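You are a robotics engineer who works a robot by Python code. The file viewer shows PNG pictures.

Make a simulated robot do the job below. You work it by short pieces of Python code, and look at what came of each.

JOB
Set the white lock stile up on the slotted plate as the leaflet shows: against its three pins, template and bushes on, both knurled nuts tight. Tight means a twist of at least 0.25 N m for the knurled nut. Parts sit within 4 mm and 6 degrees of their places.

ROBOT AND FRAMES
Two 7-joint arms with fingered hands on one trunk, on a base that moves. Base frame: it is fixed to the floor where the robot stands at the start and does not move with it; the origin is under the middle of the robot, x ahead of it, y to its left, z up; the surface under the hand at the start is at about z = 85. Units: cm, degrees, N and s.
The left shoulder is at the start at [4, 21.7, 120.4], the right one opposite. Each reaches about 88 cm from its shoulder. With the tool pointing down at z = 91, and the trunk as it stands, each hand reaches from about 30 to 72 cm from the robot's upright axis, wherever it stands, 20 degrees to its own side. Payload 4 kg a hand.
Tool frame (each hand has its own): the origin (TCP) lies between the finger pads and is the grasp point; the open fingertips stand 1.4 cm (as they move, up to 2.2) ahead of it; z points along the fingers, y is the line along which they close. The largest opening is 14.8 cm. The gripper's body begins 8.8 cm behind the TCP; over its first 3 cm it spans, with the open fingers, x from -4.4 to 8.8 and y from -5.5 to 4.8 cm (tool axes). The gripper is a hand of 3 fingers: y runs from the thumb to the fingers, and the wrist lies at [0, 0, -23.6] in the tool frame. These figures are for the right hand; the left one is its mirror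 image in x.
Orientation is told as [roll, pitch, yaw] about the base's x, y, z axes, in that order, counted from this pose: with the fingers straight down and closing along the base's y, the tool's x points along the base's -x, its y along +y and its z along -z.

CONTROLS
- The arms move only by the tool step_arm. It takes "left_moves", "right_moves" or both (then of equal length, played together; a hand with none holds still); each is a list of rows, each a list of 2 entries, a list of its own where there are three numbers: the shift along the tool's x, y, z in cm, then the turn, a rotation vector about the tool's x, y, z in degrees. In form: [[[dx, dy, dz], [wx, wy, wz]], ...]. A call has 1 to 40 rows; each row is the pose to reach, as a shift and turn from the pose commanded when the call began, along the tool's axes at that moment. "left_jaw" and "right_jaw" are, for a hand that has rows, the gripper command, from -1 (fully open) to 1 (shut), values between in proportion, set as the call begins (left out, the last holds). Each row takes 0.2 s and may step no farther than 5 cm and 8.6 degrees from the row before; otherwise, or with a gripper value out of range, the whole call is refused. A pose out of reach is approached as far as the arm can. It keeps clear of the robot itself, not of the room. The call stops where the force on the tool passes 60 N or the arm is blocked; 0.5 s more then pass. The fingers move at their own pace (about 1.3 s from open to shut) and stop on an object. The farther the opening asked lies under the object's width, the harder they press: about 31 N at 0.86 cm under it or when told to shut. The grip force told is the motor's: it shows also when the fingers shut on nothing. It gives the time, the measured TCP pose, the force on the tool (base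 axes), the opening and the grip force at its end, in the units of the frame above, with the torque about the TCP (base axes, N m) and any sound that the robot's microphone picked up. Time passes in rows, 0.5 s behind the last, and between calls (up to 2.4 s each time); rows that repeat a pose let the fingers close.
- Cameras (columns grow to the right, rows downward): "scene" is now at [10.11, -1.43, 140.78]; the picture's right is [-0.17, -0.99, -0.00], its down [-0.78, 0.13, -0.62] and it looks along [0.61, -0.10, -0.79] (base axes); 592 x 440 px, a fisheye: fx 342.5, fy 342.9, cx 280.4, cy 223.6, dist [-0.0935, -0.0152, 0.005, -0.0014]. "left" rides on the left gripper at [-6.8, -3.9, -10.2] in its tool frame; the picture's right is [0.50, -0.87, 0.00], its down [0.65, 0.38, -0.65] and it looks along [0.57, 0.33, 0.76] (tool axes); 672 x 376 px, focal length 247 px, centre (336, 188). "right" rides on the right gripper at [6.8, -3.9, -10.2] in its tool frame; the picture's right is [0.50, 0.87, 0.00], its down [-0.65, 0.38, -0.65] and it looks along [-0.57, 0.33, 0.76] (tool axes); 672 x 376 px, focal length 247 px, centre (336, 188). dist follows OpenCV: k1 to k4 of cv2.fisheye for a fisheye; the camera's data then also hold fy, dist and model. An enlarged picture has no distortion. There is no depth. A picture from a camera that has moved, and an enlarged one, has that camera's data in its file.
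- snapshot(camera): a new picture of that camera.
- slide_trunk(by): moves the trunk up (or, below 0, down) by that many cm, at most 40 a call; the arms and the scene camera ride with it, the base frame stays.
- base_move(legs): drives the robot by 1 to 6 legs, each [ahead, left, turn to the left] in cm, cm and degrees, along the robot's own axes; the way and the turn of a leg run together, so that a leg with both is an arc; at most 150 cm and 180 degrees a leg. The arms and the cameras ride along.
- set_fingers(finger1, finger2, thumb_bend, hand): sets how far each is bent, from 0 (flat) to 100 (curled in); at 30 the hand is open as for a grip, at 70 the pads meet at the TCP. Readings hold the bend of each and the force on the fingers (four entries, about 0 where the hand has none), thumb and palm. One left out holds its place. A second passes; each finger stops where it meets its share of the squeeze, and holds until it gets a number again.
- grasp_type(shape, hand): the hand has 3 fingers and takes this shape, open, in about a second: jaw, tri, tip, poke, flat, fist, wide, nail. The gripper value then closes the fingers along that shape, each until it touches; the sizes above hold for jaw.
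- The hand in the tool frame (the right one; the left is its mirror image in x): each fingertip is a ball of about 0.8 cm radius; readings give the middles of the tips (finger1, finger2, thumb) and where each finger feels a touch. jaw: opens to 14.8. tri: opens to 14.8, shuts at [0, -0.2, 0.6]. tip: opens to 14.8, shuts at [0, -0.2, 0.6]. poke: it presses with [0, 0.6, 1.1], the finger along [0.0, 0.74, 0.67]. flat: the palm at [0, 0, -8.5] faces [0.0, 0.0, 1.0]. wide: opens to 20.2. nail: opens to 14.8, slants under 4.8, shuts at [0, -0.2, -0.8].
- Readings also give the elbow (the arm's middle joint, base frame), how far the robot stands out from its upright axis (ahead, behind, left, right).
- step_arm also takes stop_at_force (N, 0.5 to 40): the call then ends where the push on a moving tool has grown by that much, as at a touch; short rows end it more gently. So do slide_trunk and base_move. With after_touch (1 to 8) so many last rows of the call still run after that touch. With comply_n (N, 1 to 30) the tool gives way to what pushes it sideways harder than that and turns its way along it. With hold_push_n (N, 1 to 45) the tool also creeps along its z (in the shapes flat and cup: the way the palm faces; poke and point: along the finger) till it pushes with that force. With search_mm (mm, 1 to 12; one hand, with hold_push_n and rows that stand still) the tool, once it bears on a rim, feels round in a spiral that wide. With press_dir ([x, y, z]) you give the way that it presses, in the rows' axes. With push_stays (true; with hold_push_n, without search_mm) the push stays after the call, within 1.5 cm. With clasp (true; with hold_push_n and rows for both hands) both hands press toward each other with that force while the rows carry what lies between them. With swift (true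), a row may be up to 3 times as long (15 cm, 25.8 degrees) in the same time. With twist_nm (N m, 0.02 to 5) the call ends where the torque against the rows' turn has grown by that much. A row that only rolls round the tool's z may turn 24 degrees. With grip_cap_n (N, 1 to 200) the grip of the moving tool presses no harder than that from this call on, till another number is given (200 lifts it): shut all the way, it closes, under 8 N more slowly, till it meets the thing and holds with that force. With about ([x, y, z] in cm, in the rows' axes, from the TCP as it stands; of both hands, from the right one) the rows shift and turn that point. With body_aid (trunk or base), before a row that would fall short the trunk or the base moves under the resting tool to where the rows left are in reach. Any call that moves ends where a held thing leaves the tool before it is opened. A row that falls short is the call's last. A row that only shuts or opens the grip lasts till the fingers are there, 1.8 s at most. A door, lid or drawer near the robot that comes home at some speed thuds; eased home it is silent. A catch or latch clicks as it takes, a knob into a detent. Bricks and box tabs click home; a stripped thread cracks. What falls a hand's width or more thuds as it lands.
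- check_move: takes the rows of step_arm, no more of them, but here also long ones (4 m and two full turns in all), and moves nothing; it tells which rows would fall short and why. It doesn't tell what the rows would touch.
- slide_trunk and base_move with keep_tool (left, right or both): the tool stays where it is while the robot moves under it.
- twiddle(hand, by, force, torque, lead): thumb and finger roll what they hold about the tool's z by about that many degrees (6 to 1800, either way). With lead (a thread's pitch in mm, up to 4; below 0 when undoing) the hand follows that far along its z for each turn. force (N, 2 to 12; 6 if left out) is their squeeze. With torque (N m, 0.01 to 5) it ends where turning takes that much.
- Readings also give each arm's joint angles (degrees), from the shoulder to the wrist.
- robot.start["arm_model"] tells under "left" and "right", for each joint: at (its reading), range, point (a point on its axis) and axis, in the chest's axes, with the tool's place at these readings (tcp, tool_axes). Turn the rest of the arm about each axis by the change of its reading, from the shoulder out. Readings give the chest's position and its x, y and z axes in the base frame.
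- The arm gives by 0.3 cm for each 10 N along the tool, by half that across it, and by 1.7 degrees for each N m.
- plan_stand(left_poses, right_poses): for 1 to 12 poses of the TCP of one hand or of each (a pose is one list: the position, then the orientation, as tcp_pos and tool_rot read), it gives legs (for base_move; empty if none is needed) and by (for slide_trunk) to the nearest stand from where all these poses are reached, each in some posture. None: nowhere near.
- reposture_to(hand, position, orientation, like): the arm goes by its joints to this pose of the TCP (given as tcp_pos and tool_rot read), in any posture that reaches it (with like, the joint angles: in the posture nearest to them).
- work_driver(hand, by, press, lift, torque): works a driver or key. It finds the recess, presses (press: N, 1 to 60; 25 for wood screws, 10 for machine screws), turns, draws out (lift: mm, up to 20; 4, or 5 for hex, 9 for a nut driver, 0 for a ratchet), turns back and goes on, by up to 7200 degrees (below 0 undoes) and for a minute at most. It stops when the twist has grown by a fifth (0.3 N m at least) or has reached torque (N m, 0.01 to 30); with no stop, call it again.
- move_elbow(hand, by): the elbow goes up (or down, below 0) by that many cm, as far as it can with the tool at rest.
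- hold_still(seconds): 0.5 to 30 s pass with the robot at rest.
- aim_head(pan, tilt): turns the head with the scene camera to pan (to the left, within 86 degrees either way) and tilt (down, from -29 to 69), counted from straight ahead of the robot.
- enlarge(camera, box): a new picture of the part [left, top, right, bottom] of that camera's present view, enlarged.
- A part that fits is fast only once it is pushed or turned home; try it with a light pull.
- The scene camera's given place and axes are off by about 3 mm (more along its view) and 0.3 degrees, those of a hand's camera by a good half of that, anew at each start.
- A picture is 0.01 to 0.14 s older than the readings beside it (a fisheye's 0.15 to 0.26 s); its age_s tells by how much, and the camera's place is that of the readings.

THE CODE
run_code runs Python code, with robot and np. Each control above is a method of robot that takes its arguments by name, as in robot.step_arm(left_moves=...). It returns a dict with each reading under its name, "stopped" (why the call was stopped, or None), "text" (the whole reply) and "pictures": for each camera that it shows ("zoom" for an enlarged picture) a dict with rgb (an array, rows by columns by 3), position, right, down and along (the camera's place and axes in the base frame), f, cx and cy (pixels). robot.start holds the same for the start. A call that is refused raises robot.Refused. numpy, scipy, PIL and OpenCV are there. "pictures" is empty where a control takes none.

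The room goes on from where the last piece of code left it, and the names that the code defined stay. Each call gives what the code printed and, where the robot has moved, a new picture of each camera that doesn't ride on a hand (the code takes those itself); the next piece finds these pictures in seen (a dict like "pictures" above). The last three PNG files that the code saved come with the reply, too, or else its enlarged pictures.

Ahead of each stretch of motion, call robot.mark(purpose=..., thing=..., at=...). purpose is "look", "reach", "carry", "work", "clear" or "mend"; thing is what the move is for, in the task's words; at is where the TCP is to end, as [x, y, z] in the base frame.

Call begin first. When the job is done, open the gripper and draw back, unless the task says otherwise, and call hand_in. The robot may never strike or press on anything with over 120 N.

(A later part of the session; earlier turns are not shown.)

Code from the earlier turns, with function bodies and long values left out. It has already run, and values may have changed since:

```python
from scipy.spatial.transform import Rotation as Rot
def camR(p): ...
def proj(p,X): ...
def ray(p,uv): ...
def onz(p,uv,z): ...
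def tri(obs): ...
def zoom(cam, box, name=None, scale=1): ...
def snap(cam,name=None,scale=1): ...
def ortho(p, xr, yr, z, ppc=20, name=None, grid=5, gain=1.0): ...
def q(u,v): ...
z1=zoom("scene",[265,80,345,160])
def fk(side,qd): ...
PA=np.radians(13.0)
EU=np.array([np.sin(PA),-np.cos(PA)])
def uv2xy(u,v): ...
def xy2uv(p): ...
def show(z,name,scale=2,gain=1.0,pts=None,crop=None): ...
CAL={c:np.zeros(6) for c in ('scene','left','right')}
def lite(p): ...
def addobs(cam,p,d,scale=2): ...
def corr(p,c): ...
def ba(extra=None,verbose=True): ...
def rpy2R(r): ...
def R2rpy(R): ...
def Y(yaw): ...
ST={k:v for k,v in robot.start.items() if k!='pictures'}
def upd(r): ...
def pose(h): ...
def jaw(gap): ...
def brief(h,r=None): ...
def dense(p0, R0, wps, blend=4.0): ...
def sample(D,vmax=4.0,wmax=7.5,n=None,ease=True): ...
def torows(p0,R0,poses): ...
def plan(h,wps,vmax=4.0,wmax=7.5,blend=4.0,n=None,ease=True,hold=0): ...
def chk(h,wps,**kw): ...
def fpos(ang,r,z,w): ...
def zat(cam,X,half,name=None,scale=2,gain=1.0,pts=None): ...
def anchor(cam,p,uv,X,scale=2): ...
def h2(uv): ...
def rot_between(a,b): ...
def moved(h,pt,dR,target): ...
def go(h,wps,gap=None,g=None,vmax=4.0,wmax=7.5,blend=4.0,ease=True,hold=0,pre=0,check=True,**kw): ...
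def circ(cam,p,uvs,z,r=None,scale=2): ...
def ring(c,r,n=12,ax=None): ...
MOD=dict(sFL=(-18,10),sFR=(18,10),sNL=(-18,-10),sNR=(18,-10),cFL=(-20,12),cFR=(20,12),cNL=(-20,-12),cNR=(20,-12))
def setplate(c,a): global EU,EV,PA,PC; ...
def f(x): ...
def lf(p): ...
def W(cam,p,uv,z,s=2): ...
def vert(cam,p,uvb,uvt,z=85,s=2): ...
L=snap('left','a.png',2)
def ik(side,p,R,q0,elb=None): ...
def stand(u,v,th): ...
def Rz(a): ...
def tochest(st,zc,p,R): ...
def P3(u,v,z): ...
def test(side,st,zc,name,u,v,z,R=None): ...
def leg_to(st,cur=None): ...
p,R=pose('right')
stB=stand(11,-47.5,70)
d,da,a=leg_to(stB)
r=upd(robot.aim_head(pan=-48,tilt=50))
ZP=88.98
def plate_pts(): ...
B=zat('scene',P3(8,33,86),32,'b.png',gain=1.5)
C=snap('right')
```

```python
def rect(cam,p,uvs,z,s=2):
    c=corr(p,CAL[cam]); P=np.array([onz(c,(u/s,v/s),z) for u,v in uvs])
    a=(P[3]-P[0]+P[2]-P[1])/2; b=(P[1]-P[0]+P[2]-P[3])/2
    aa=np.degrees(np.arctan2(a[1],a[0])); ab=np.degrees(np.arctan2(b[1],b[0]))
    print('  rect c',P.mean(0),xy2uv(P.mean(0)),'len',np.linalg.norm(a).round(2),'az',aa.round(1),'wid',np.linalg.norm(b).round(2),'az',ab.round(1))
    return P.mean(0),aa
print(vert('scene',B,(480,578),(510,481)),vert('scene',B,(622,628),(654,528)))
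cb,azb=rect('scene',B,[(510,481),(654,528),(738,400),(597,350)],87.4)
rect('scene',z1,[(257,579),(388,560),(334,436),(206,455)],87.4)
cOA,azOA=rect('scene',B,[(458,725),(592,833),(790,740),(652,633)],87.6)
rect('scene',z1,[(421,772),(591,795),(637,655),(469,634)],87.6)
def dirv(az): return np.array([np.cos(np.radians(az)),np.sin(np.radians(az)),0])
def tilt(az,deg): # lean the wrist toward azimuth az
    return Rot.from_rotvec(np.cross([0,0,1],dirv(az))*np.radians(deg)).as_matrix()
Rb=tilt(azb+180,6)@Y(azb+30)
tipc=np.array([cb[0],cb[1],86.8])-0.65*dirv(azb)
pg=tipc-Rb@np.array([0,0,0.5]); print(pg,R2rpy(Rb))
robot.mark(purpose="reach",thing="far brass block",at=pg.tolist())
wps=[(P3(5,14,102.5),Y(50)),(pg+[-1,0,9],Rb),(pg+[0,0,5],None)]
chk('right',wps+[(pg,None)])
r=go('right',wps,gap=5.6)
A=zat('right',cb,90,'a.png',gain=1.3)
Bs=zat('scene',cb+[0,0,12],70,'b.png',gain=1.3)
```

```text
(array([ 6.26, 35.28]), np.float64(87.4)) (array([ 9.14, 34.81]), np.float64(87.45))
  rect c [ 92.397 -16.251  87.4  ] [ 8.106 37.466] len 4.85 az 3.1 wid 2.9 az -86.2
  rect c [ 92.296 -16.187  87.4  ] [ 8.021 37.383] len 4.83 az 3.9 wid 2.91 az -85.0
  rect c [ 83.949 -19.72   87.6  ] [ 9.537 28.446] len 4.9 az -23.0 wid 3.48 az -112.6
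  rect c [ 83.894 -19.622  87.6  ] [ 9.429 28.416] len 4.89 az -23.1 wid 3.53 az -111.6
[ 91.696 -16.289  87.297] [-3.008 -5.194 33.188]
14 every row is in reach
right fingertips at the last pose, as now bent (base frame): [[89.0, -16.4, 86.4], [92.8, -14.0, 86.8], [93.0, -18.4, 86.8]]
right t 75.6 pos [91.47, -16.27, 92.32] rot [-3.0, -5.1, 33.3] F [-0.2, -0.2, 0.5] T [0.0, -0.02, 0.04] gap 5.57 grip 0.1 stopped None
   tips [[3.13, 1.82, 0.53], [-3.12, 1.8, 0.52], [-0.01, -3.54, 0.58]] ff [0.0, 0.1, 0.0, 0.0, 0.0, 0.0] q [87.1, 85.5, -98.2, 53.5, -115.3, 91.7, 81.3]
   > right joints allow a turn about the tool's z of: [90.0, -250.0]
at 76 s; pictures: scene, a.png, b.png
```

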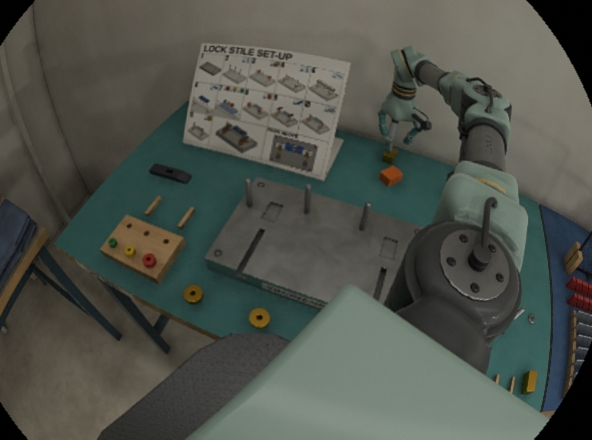

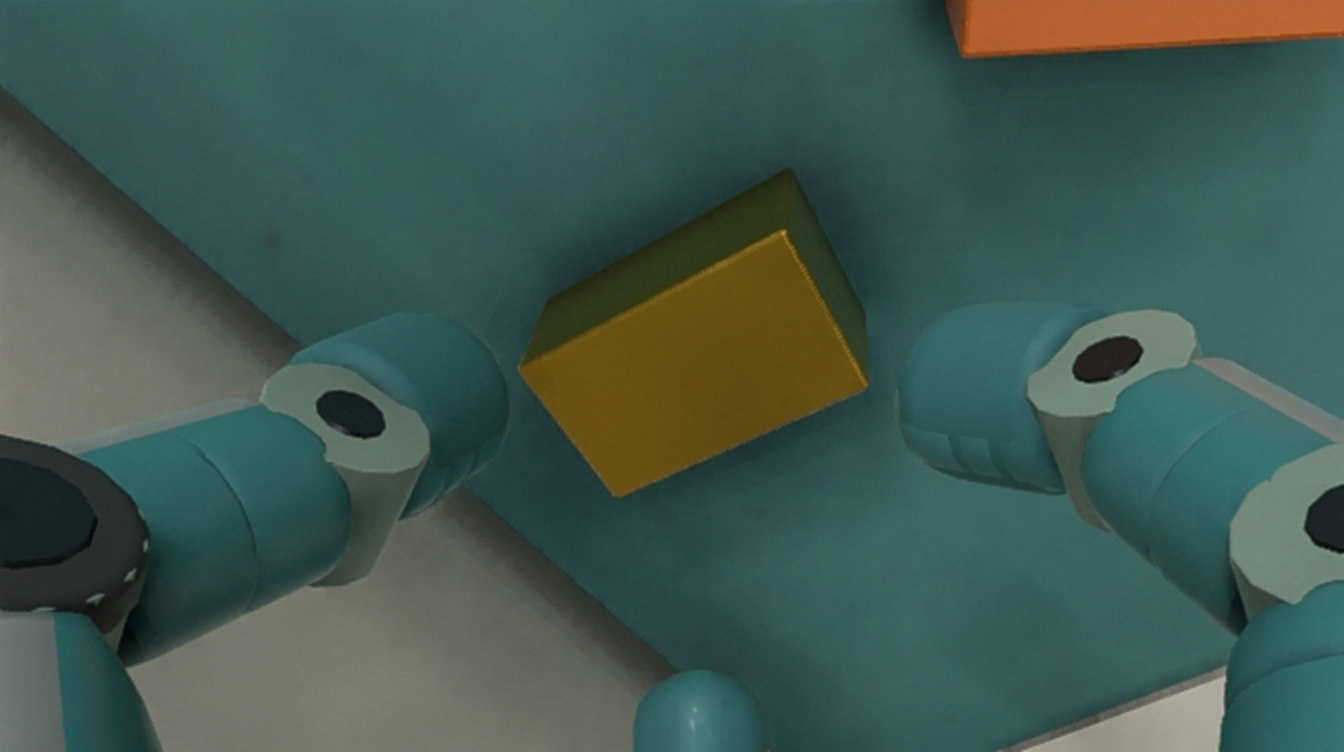

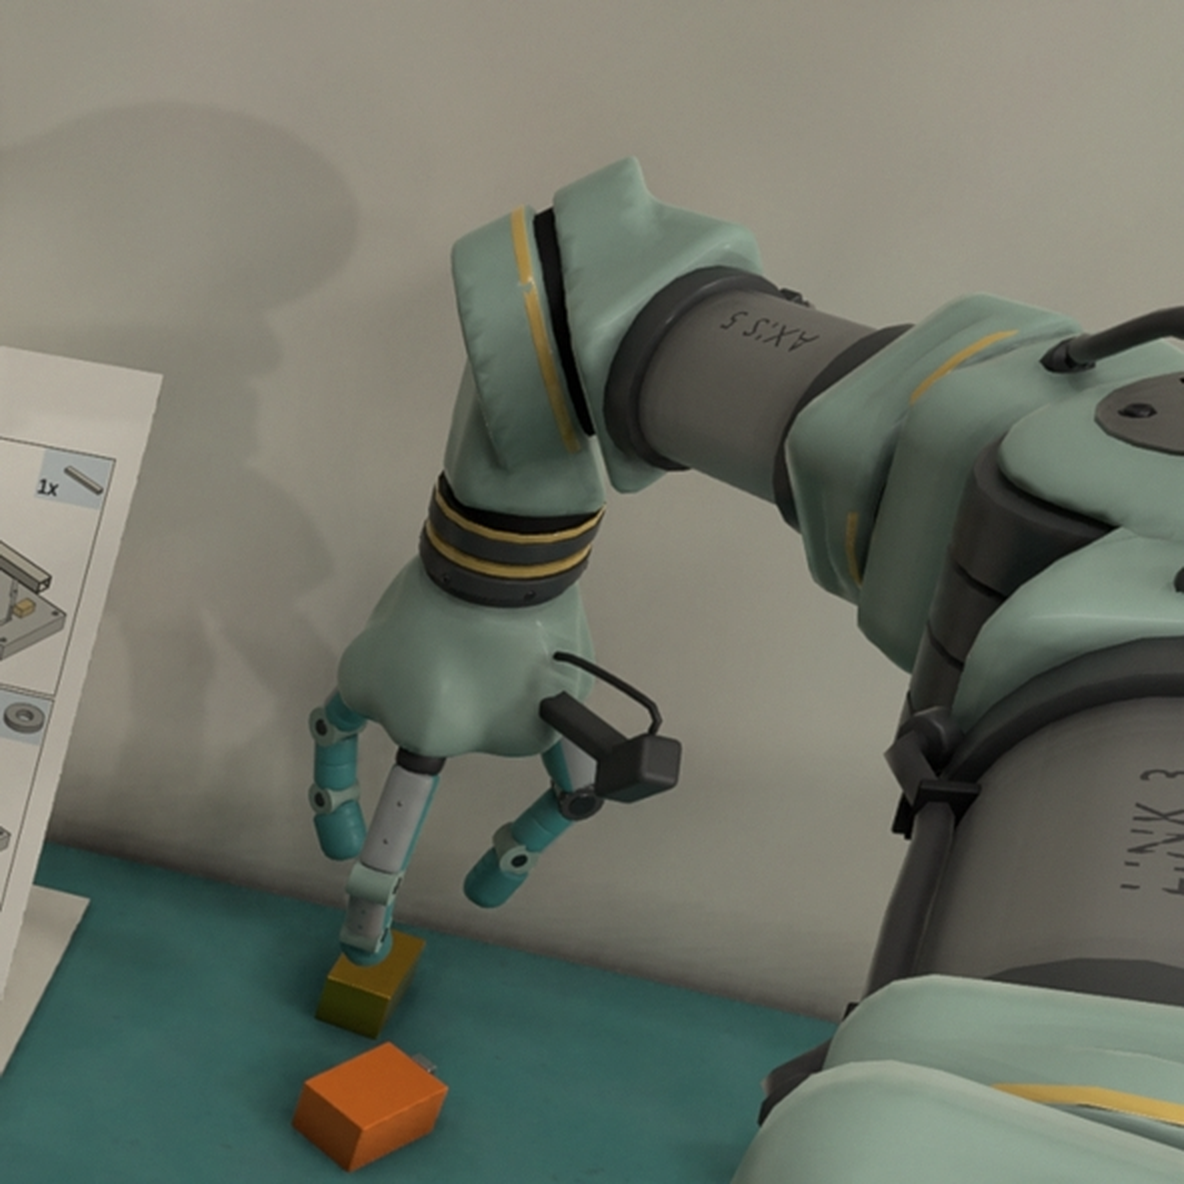

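```python
c2,az2=rect('right',A,[(868,386),(785,231),(518,369),(618,497)],87.4)
cb2=(c2+cb)/2; azb=3.6
Rb=tilt(azb+180,6)@Y(azb+30)
pg=np.array([cb2[0],cb2[1],86.8])-0.65*dirv(azb)-Rb@np.array([0,0,0.5]); print(pg)
r=go('right',[(pg+[0,0,2.5],Rb),(pg,None)],vmax=1.5,blend=1,stop_at_force=8)
A0=zoom('right',[200,50,480,260]); show(A0,'a.png',2,1.3)
r=go('right',[],gap=3.1,pre=2)
A1=zoom('right',[200,50,480,260]); show(A1,'b.png',2,1.3)
```

```text
rect c [ 92.159 -16.142  87.4  ] [ 7.945 37.259] len 4.97 az 3.6 wid 2.95 az -86.2
[ 91.577 -16.241  87.297]
right t 78.1 pos [91.55, -16.21, 87.22] rot [-3.0, -5.1, 33.3] F [0.4, -0.3, -0.5] T [-0.03, -0.05, 0.0] gap 5.57 grip 0.1 stopped None
   tips [[3.13, 1.82, 0.53], [-3.12, 1.8, 0.52], [-0.01, -3.54, 0.58]] ff [0.1, 0.1, 0.1, 0.0, 0.0, 0.0] q [77.7, 82.7, -99.6, 49.4, -104.1, 80.7, 83.4]
   > right joints allow a turn about the tool's z of: [90.0, -250.0]
right t 79.4 pos [91.53, -16.22, 87.23] rot [-3.0, -5.1, 33.3] F [0.0, 0.9, 0.5] T [0.01, 0.02, 0.0] gap 3.04 grip 0.1 stopped None
   tips [[1.82, 1.12, 0.41], [-1.88, 1.01, 0.48], [0.02, -2.33, 0.58]] ff [0.1, 0.0, 0.1, 0.0, 0.1, 0.1] q [77.7, 82.7, -99.6, 49.4, -104.1, 80.7, 83.5]
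   > right_mean force: [-0.09, 0.01, -0.15]
   > right joints allow a turn about the tool's z of: [90.0, -250.0]
at 79 s; pictures: scene, a.png, b.png
```

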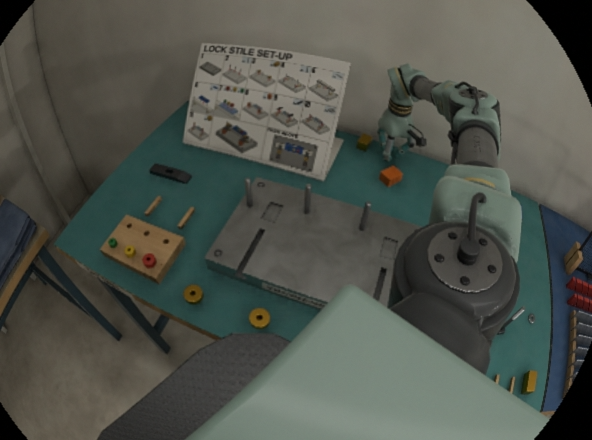

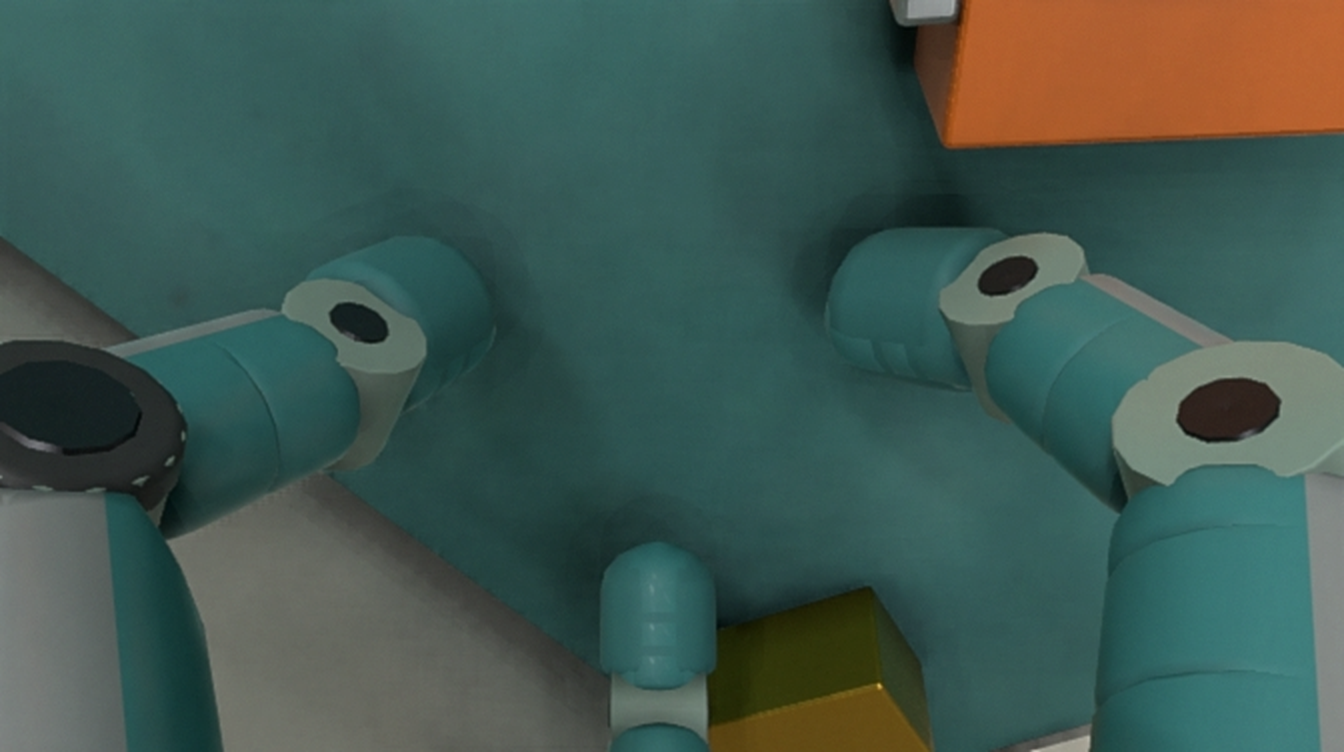

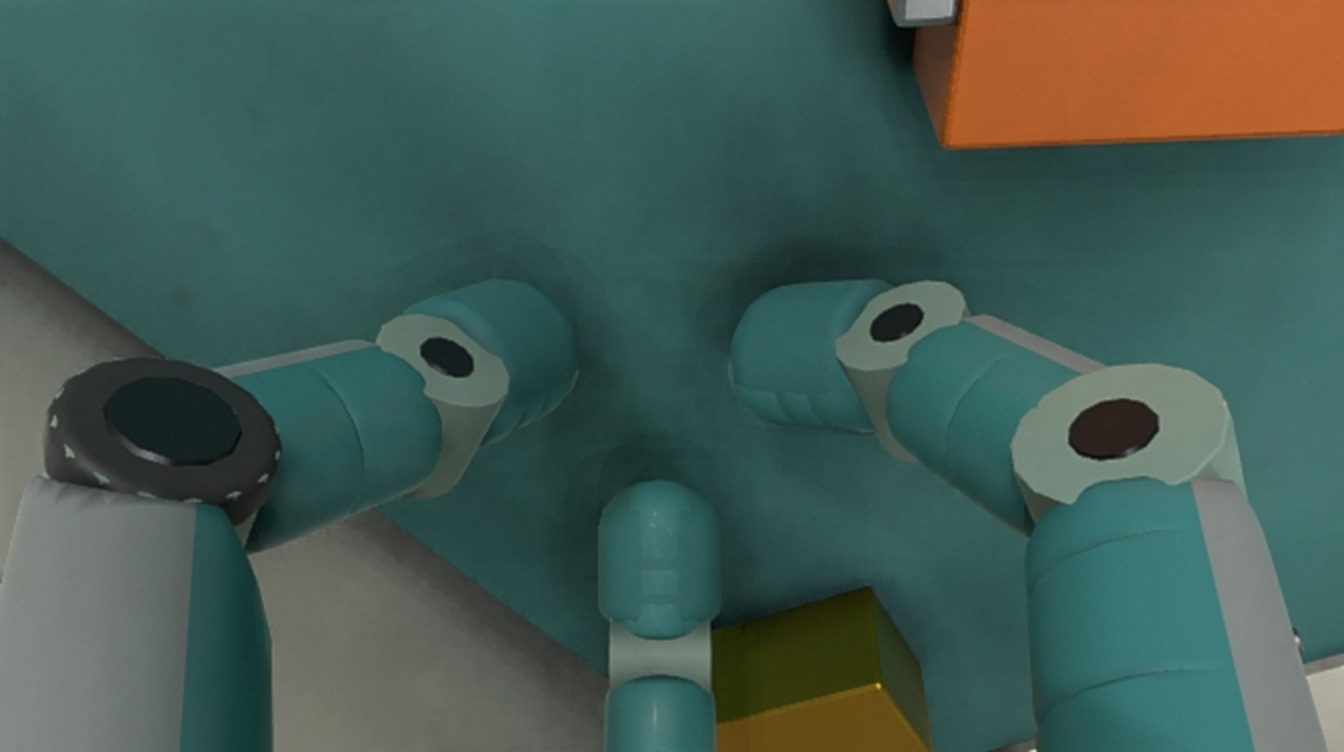

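```python
print(r['text'][-600:])
B=zat('scene',P3(0,36,87),40,'a.png',gain=1.5)
C=snap('right'); show(dict(corr(C,CAL['right']),rgb=C['rgb']),'b.png',2,1.2)
D=zat('scene',P3(-2,30,98),80,'c.png',gain=1.4)
```

```text
63.0, 63.0, 62.0]
right_finger forces: [0.1, 0.0, 0.1, 0.0, 0.1, 0.1]
right_fingertips: [[1.82, 1.12, 0.41], [-1.88, 1.01, 0.48], [0.02, -2.33, 0.58]]
right_joint angles: [77.7, 82.7, -99.6, 49.4, -104.1, 80.7, 83.5]
right_elbow: [68.63, -34.83, 118.46]
right joints allow a turn about the tool's z of: [90.0, -250.0]
trunk travel left (down, up): [-37.8, 12.7]
robot x, y, heading: [10.62, -39.52, 83.5]
stands out: [46.7, 27.6, 62.9, 82.4]
chest position: [10.8, -38.85, 120.67]
chest axes: [[0.1159, 0.9933, -0.0029], [-0.9933, 0.1159, 0.0009], [0.0012, 0.0027, 1.0]]
head pan, tilt: [-48.1, 50.1]
at 79 s; pictures: a.png, b.png, c.png
```

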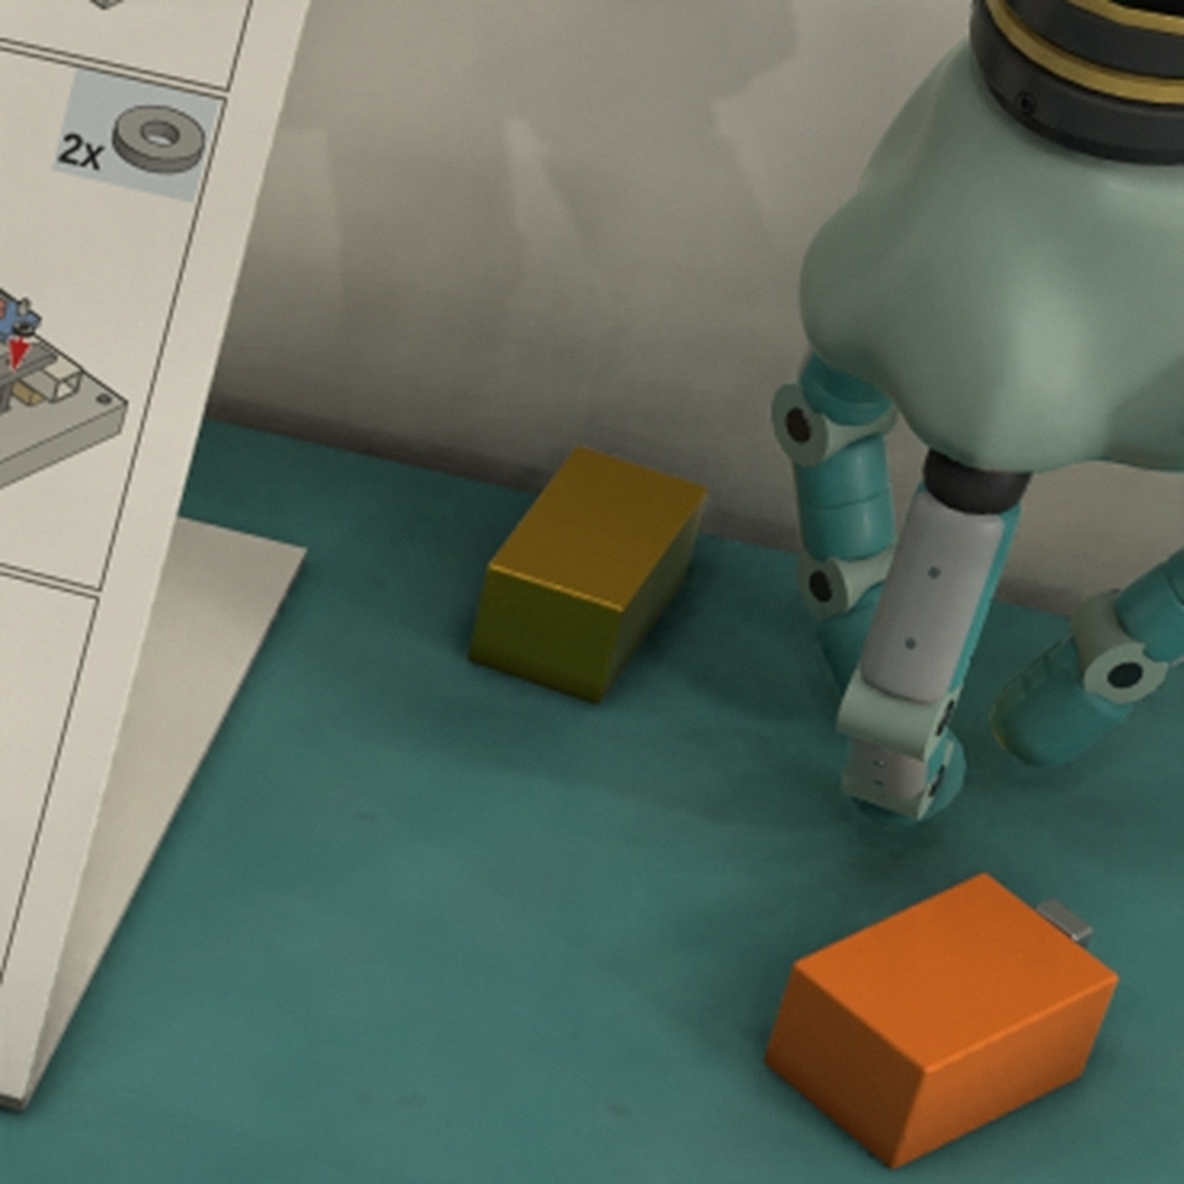

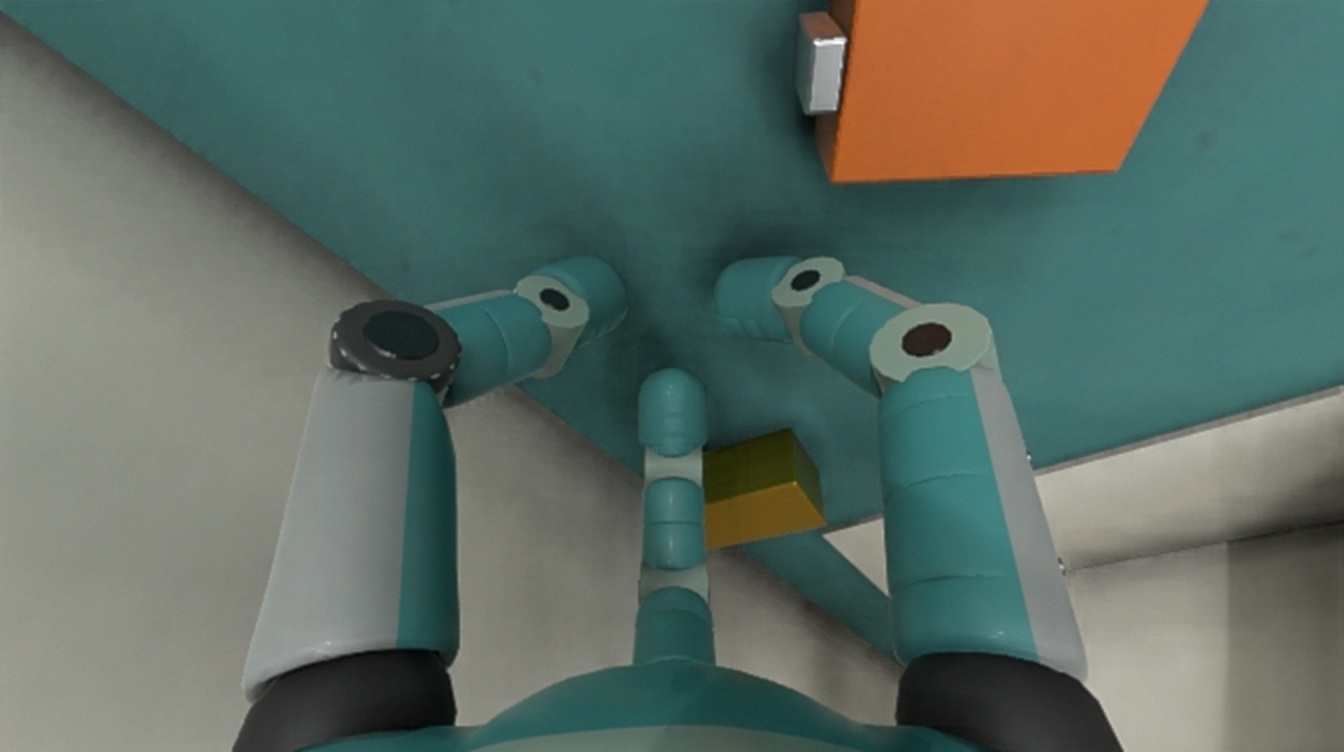

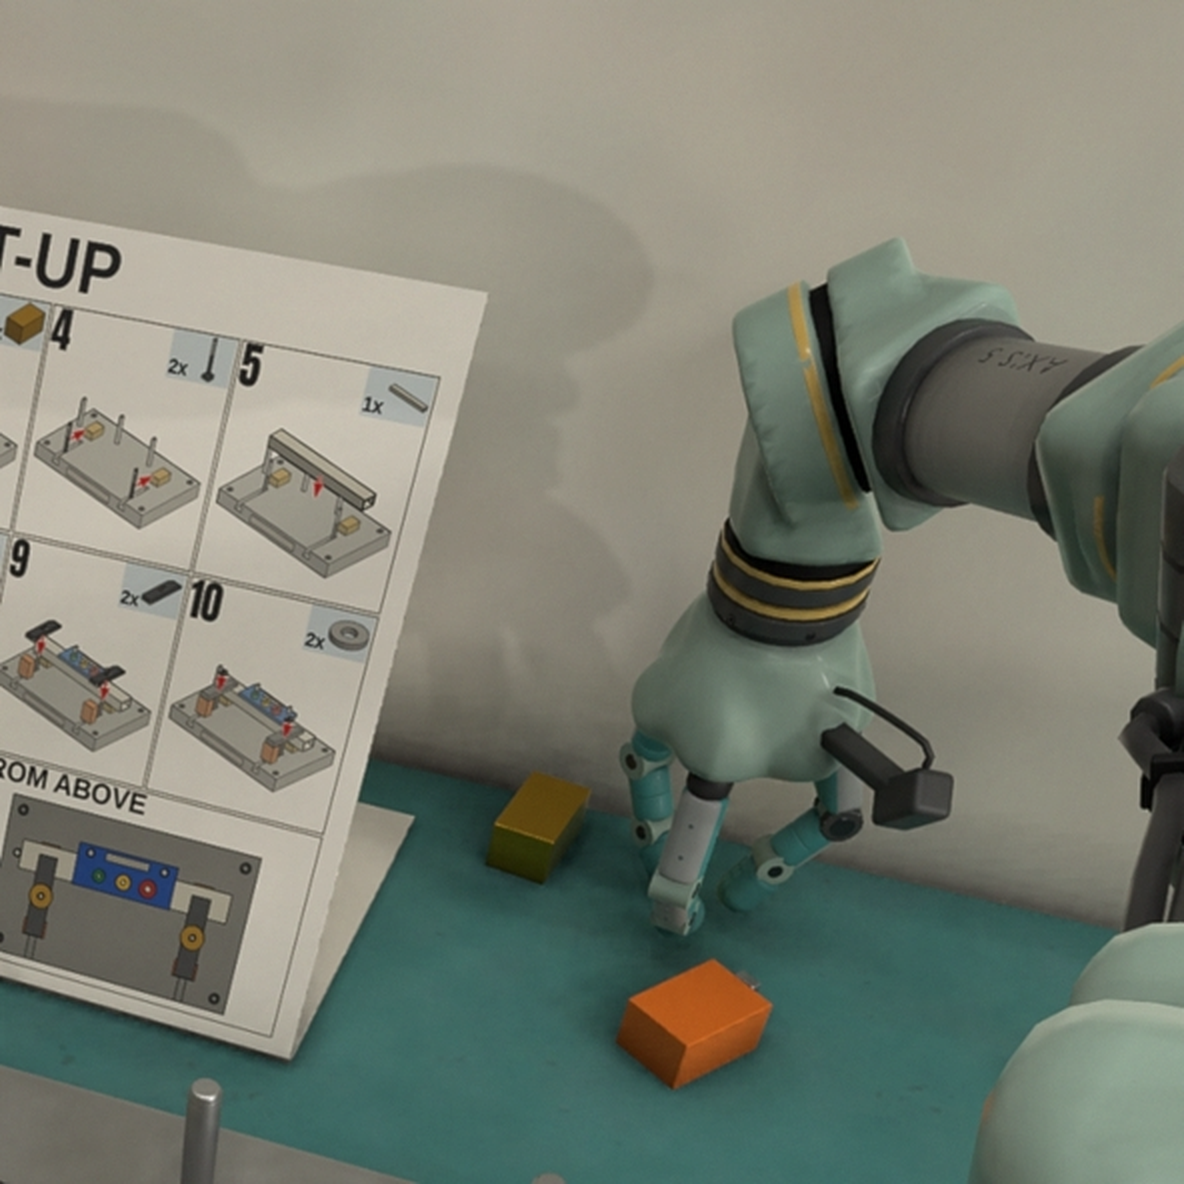

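```python
cb,azb=rect('scene',B,[(490,565),(622,610),(707,490),(580,447)],87.4)
print(vert('scene',B,(469,659),(490,565)))
print('foot',W('scene',B,(307,548),85.3),W('scene',B,(24,1110),85))
cD=corr(D,CAL['scene'])
ul=W('scene',B,(24,1110),85)[0]
for uv in [(488,292),(430,520),(370,760),(293,1058)]:
    o,d=ray(cD,h2(uv)); t=(ul-xy2uv(o)[0])/(d[:2]@EU); X=o+t*d; print(uv,xy2uv(X),X[2])
for uv in [(0,12),(200,158),(380,295),(600,448)]: print('edge',W('right',C,uv,85))
```

```text
rect c [92.957 -7.856 87.4  ] [ 0.065 39.943] len 4.88 az 4.0 wid 2.9 az -86.3
(array([-1.77, 37.76]), np.float64(87.4))
foot [-5.92 39.83 85.3 ] [-6.35 20.84 85.  ]
(488, 292) [-6.35  37.537] 110.73879728062643
(430, 520) [-6.35  33.206] 103.69749922588372
(370, 760) [-6.35  28.496] 95.51952960416386
(293, 1058) [-6.35  21.479] 84.70352150129614
edge [22.93 43.85 85.  ]
edge [18.94 43.87 85.  ]
edge [13.78 44.1  85.  ]
edge [ 4.4  43.84 85.  ]
at 79 s; pictures: none, as the robot has not moved
```

```python
azb=3.8
Rb=tilt(azb-90,3)@tilt(azb+180,8)@Y(azb+30)
pg=np.array([cb[0],cb[1],86.8])-0.65*dirv(azb)-Rb@np.array([0,0,0.5]); print(pg,R2rpy(Rb))
p,R=pose('right')
wps=[(p+[0,0,4.5],None),(pg+[-0.3,0,4.5],Rb),(pg+[0,0,3.2],None)]
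chk('right',wps+[(pg,None)],blend=2)
pc,Rr=tochest(np.array(ST['robot x, y, heading']),120.6,pg,Rb); print(ik('right',pc,Rr,np.array(ST['right_joint angles'])))
```

```text
[92.24  -7.93  87.294] [-1.4   -8.426 33.693]
7 every row is in reach
right fingertips at the last pose, as now bent (base frame): [[90.2, -8.0, 86.5], [93.3, -5.9, 87.1], [93.7, -9.7, 86.8]]
(array([  73.414,   66.92 ,  -88.92 ,   25.688, -106.585,   83.166,   74.372]), np.float64(8.942028939653666e-05))
at 79 s; pictures: scene
```

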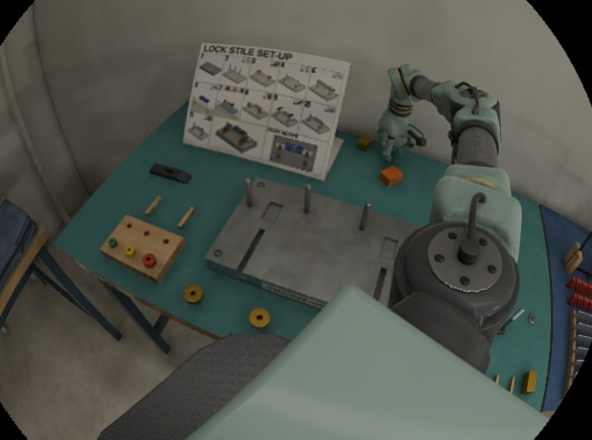

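```python
robot.mark(purpose="mend",thing="far brass block",at=pg.tolist())
r=go('right',wps,gap=5.3,vmax=2,blend=2)
A=zat('right',cb,90,'a.png',gain=1.3)
D=zat('scene',P3(-2,30,98),80,'c.png',gain=1.4)
```

```text
right t 81.6 pos [92.27, -7.89, 90.62] rot [-1.4, -8.5, 33.7] F [-0.5, 0.3, 0.0] T [0.02, -0.02, 0.01] gap 5.29 grip 0.1 stopped None
   tips [[2.89, 1.66, 0.62], [-2.98, 1.69, 0.58], [-0.02, -3.37, 0.68]] ff [0.0, 0.0, 0.0, 0.0, 0.1, 0.1] q [81.0, 70.8, -94.3, 33.2, -108.9, 86.0, 77.2]
   > right joints allow a turn about the tool's z of: [90.0, -250.0]
at 82 s; pictures: scene, a.png, c.png
```

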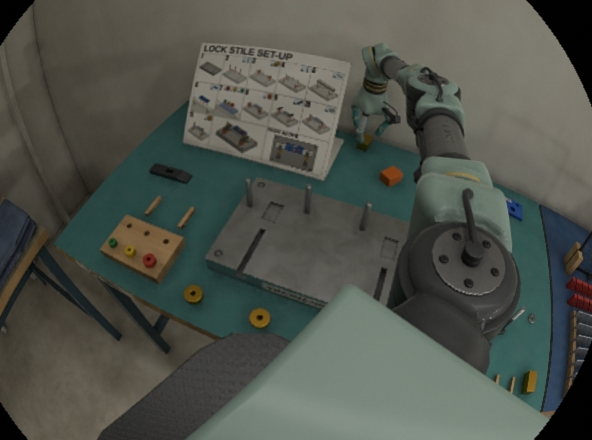

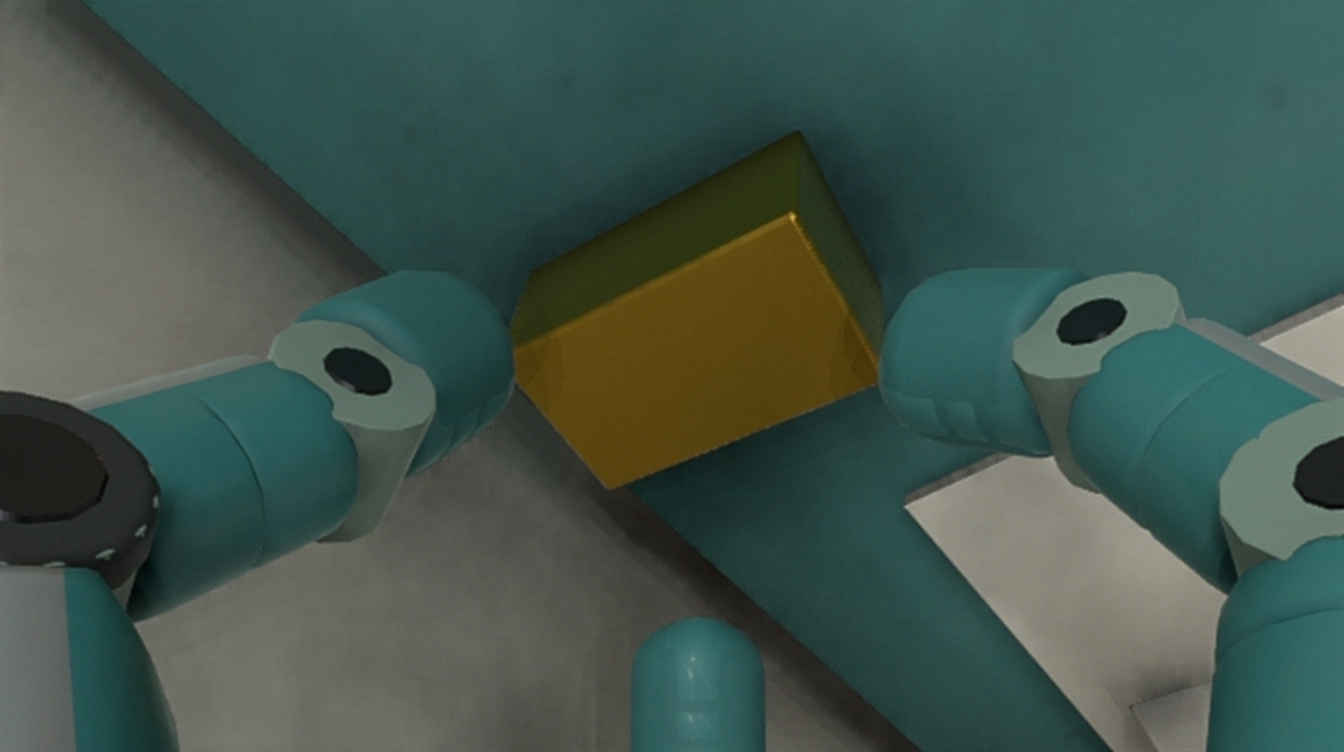

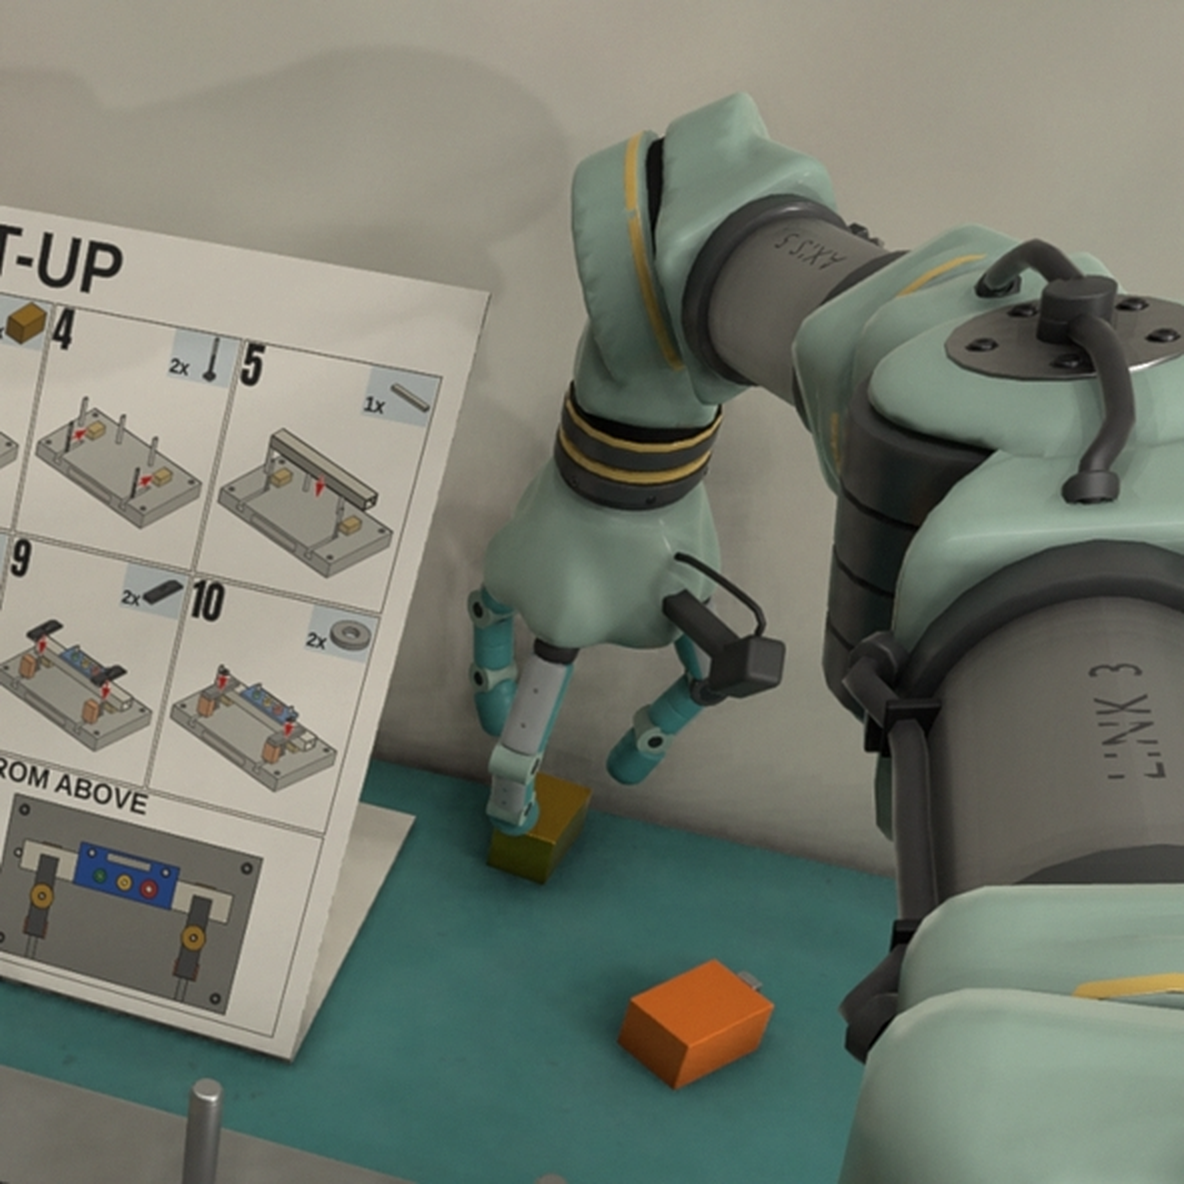

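```python
print(W('right',A,(793,214),87.4),W('right',A,(610,489),87.4), xy2uv(cb+2.45*dirv(azb+180)+1.45*dirv(azb-90)), xy2uv(cb-2.45*dirv(azb+180)-1.45*dirv(azb-90)))
m=(onz(corr(A,CAL['right']),h2((793,214)),87.4)+onz(corr(A,CAL['right']),h2((610,489)),87.4))/2; print(m-cb)
pg2=pg+(m-cb)*0.6
r=go('right',[(pg2,Rb)],vmax=1.2,stop_at_force=8)
A0=zoom('right',[200,50,480,260]); show(A0,'a.png',2,1.3)
def col(cam,z,X):
    u,v=proj(corr(z,CAL[cam]),X)[0].astype(int); return z['rgb'][v-3:v+4,u-3:u+4].reshape(-1,3).mean(0)
c=col('right',A0,cb); print(c)
if c[0]>c[2]*1.5:
    r=go('right',[],gap=3.1,pre=2)
    A1=zoom('right',[200,50,480,260]); show(A1,'b.png',2,1.3)
```

```text
[ 1.14 37.04 87.4 ] [-0.99 42.3  87.4 ] [ 1.091 37.287] [-0.96  42.599]
[-0.264 -0.073  0.   ]
right t 83.4 pos [92.08, -7.89, 87.23] rot [-1.5, -8.5, 33.7] F [-0.7, -0.1, 0.2] T [-0.02, 0.0, -0.02] gap 5.29 grip 0.1 stopped None
   tips [[2.89, 1.66, 0.62], [-2.98, 1.69, 0.58], [-0.02, -3.37, 0.68]] ff [0.0, 0.0, 0.0, 0.1, 0.0, 0.0] q [74.7, 69.1, -92.4, 30.8, -104.5, 81.4, 77.8]
   > right joints allow a turn about the tool's z of: [90.0, -250.0]
[66.898 51.204 11.347]
right t 85.8 pos [92.14, -8.11, 87.12] rot [-1.5, -8.4, 33.7] F [-0.4, -0.5, -0.2] T [0.02, 0.02, 0.03] gap 3.57 grip 12.4 stopped None
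   tips [[1.46, 0.83, 0.26], [-1.96, 1.06, 0.36], [0.04, -2.35, 0.5]] ff [1.8, 11.1, 0.1, 0.1, 11.4, 0.0] q [74.6, 69.5, -92.4, 31.5, -104.5, 81.2, 78.2]
   > right_mean force: [-0.28, 0.07, -0.06]
   > right_touch: [[0.91, 0.59, 0.39], [-1.72, 0.71, 0.46], [-0.25, -2.04, 0.5]]
   > right joints allow a turn about the tool's z of: [90.0, -250.0]
at 86 s; pictures: scene, a.png, b.png
```

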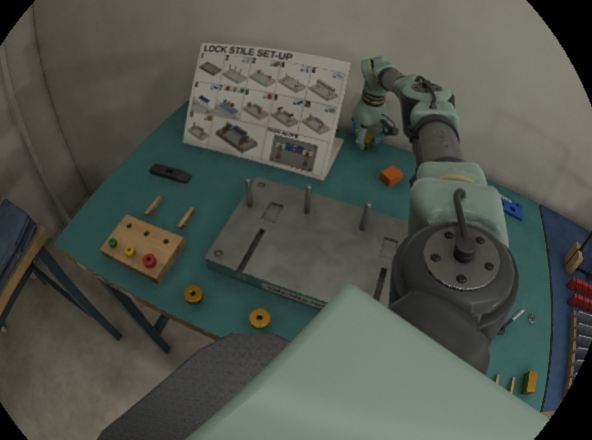

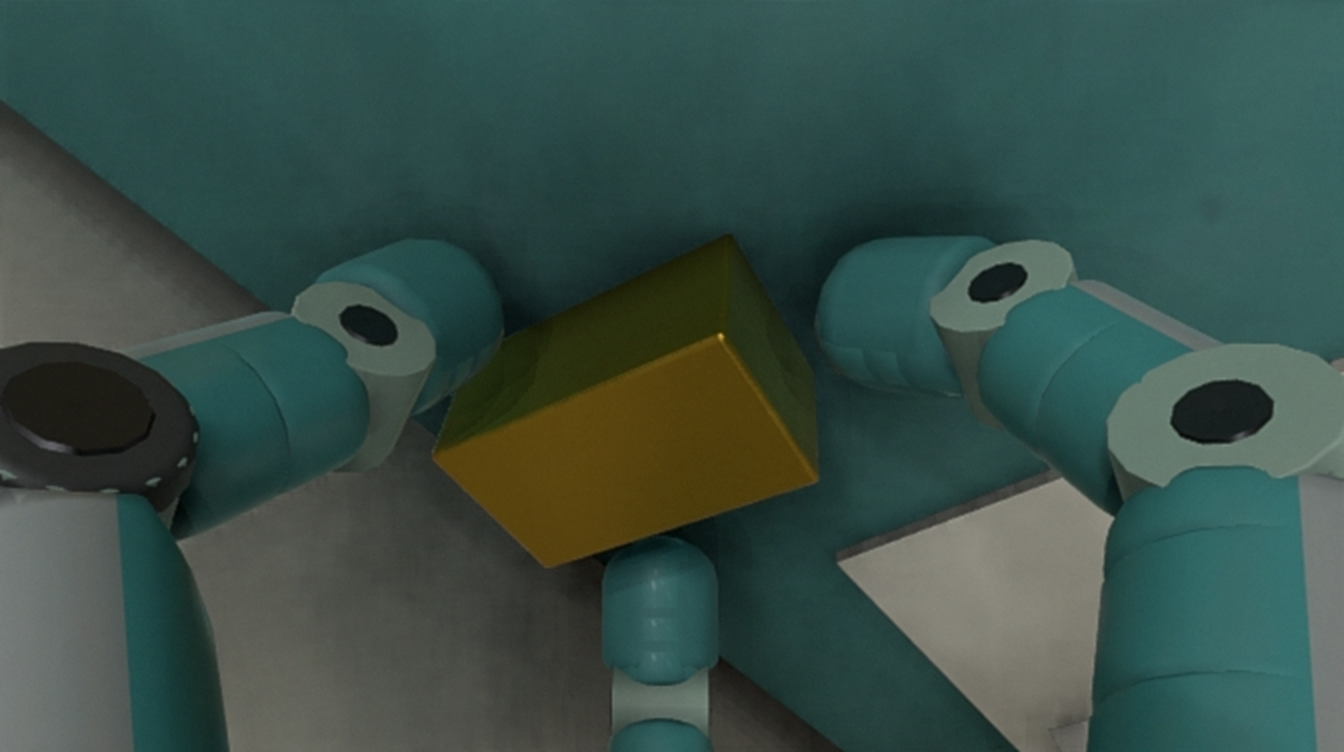

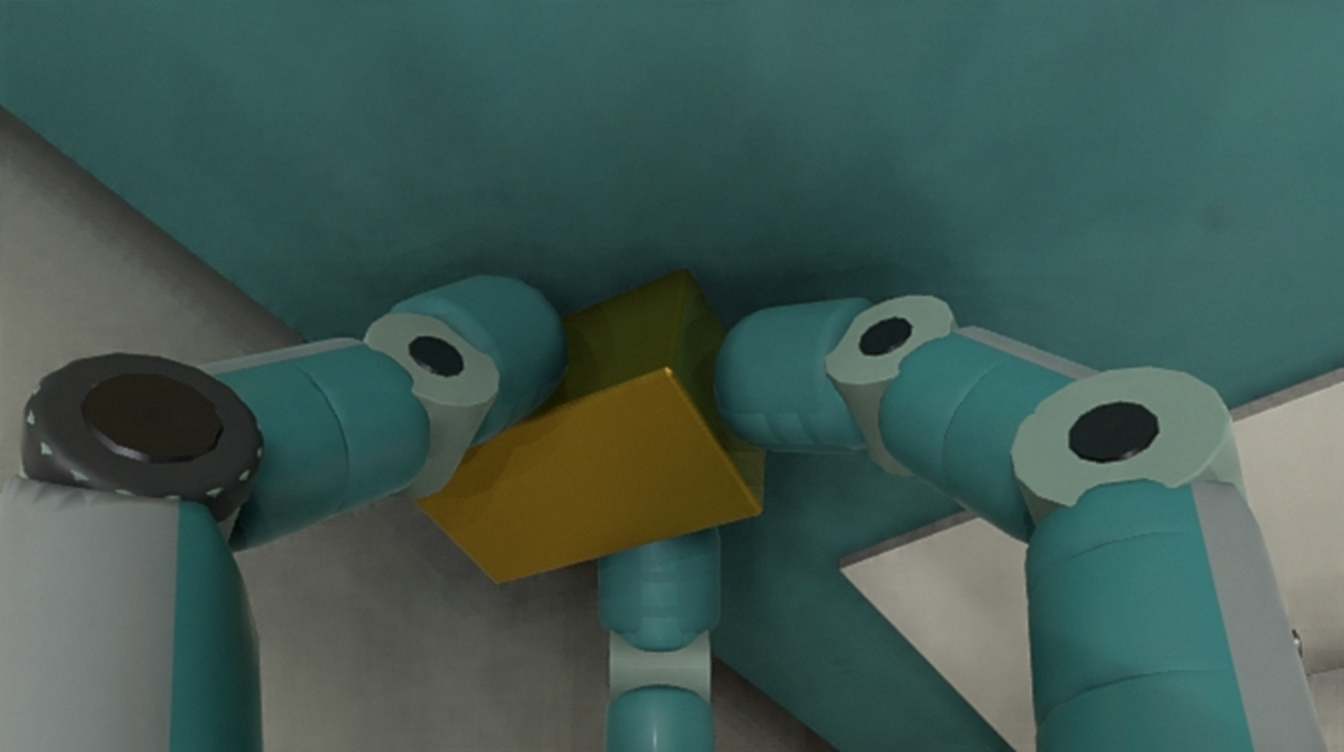

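```python
cA=corr(A1,CAL['right'])
nl,nr,fl=[onz(cA,h2(uv),87.4) for uv in [(762,515),(668,369),(498,583)]]
print(np.linalg.norm(nl-nr),np.linalg.norm(fl-nl), vert('right',A1,(688,268),(668,369)))
azn=np.degrees(np.arctan2(*(fl-nl)[1::-1])); azw=np.degrees(np.arctan2(*(nl-nr)[1::-1]))-90; cen=(nr+fl)/2; print(azn,azw,cen,xy2uv(cen))
azk=(azn*2+azw)/3
AZ=np.degrees(PA)
tgt=P3(-12.52,3.5,91.0)
pn,Rn=moved('right',cen,Rz(AZ-azk),tgt); print(pn,xy2uv(pn),R2rpy(Rn))
robot.mark(purpose="carry",thing="far brass block",at=pn.tolist())
p,R=pose('right')
r=go('right',[(p+[-0.5,0,4],None),(P3(3,27,98),None),(P3(0,9,101.5),Rn),(pn+[0,0,10],None),(pn+[0,0,6.5],None)],vmax=3.5,blend=3)
A=zat('right',tgt+[0,0,3],120,'a.png',gain=1.3)
B=zat('scene',tgt+[0,0,5],55,'b.png',gain=1.4)
```

```text
3.079920584113409 4.911965679795551 (array([ 1.18, 37.79]), np.float64(87.36))
0.5944232757718295 1.3343758532036105 [93.602 -7.943 87.4  ] [ 0.298 40.551]
[53.204 -4.477 90.72 ] [-12.374   2.036] [-1.5   -8.4   46.167]
right t 90.9 pos [53.25, -4.55, 97.37] rot [-1.5, -8.4, 46.4] F [0.5, 0.1, -3.0] T [-0.04, 0.05, 0.0] gap 3.62 grip 18.5 stopped None
   tips [[1.54, 0.68, 0.33], [-1.98, 1.09, 0.37], [0.04, -2.35, 0.5]] ff [2.3, 17.0, 0.0, 0.0, 17.8, 0.1] q [87.8, 73.7, -87.6, 125.8, -135.4, 112.1, 142.4]
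   > right_touch: [[0.95, 0.46, 0.36], [-1.71, 0.74, 0.43], [-0.26, -2.04, 0.46]]
   > right joints allow a turn about the tool's z of: [30.0, -330.0]
at 91 s; pictures: scene, a.png, b.png
```

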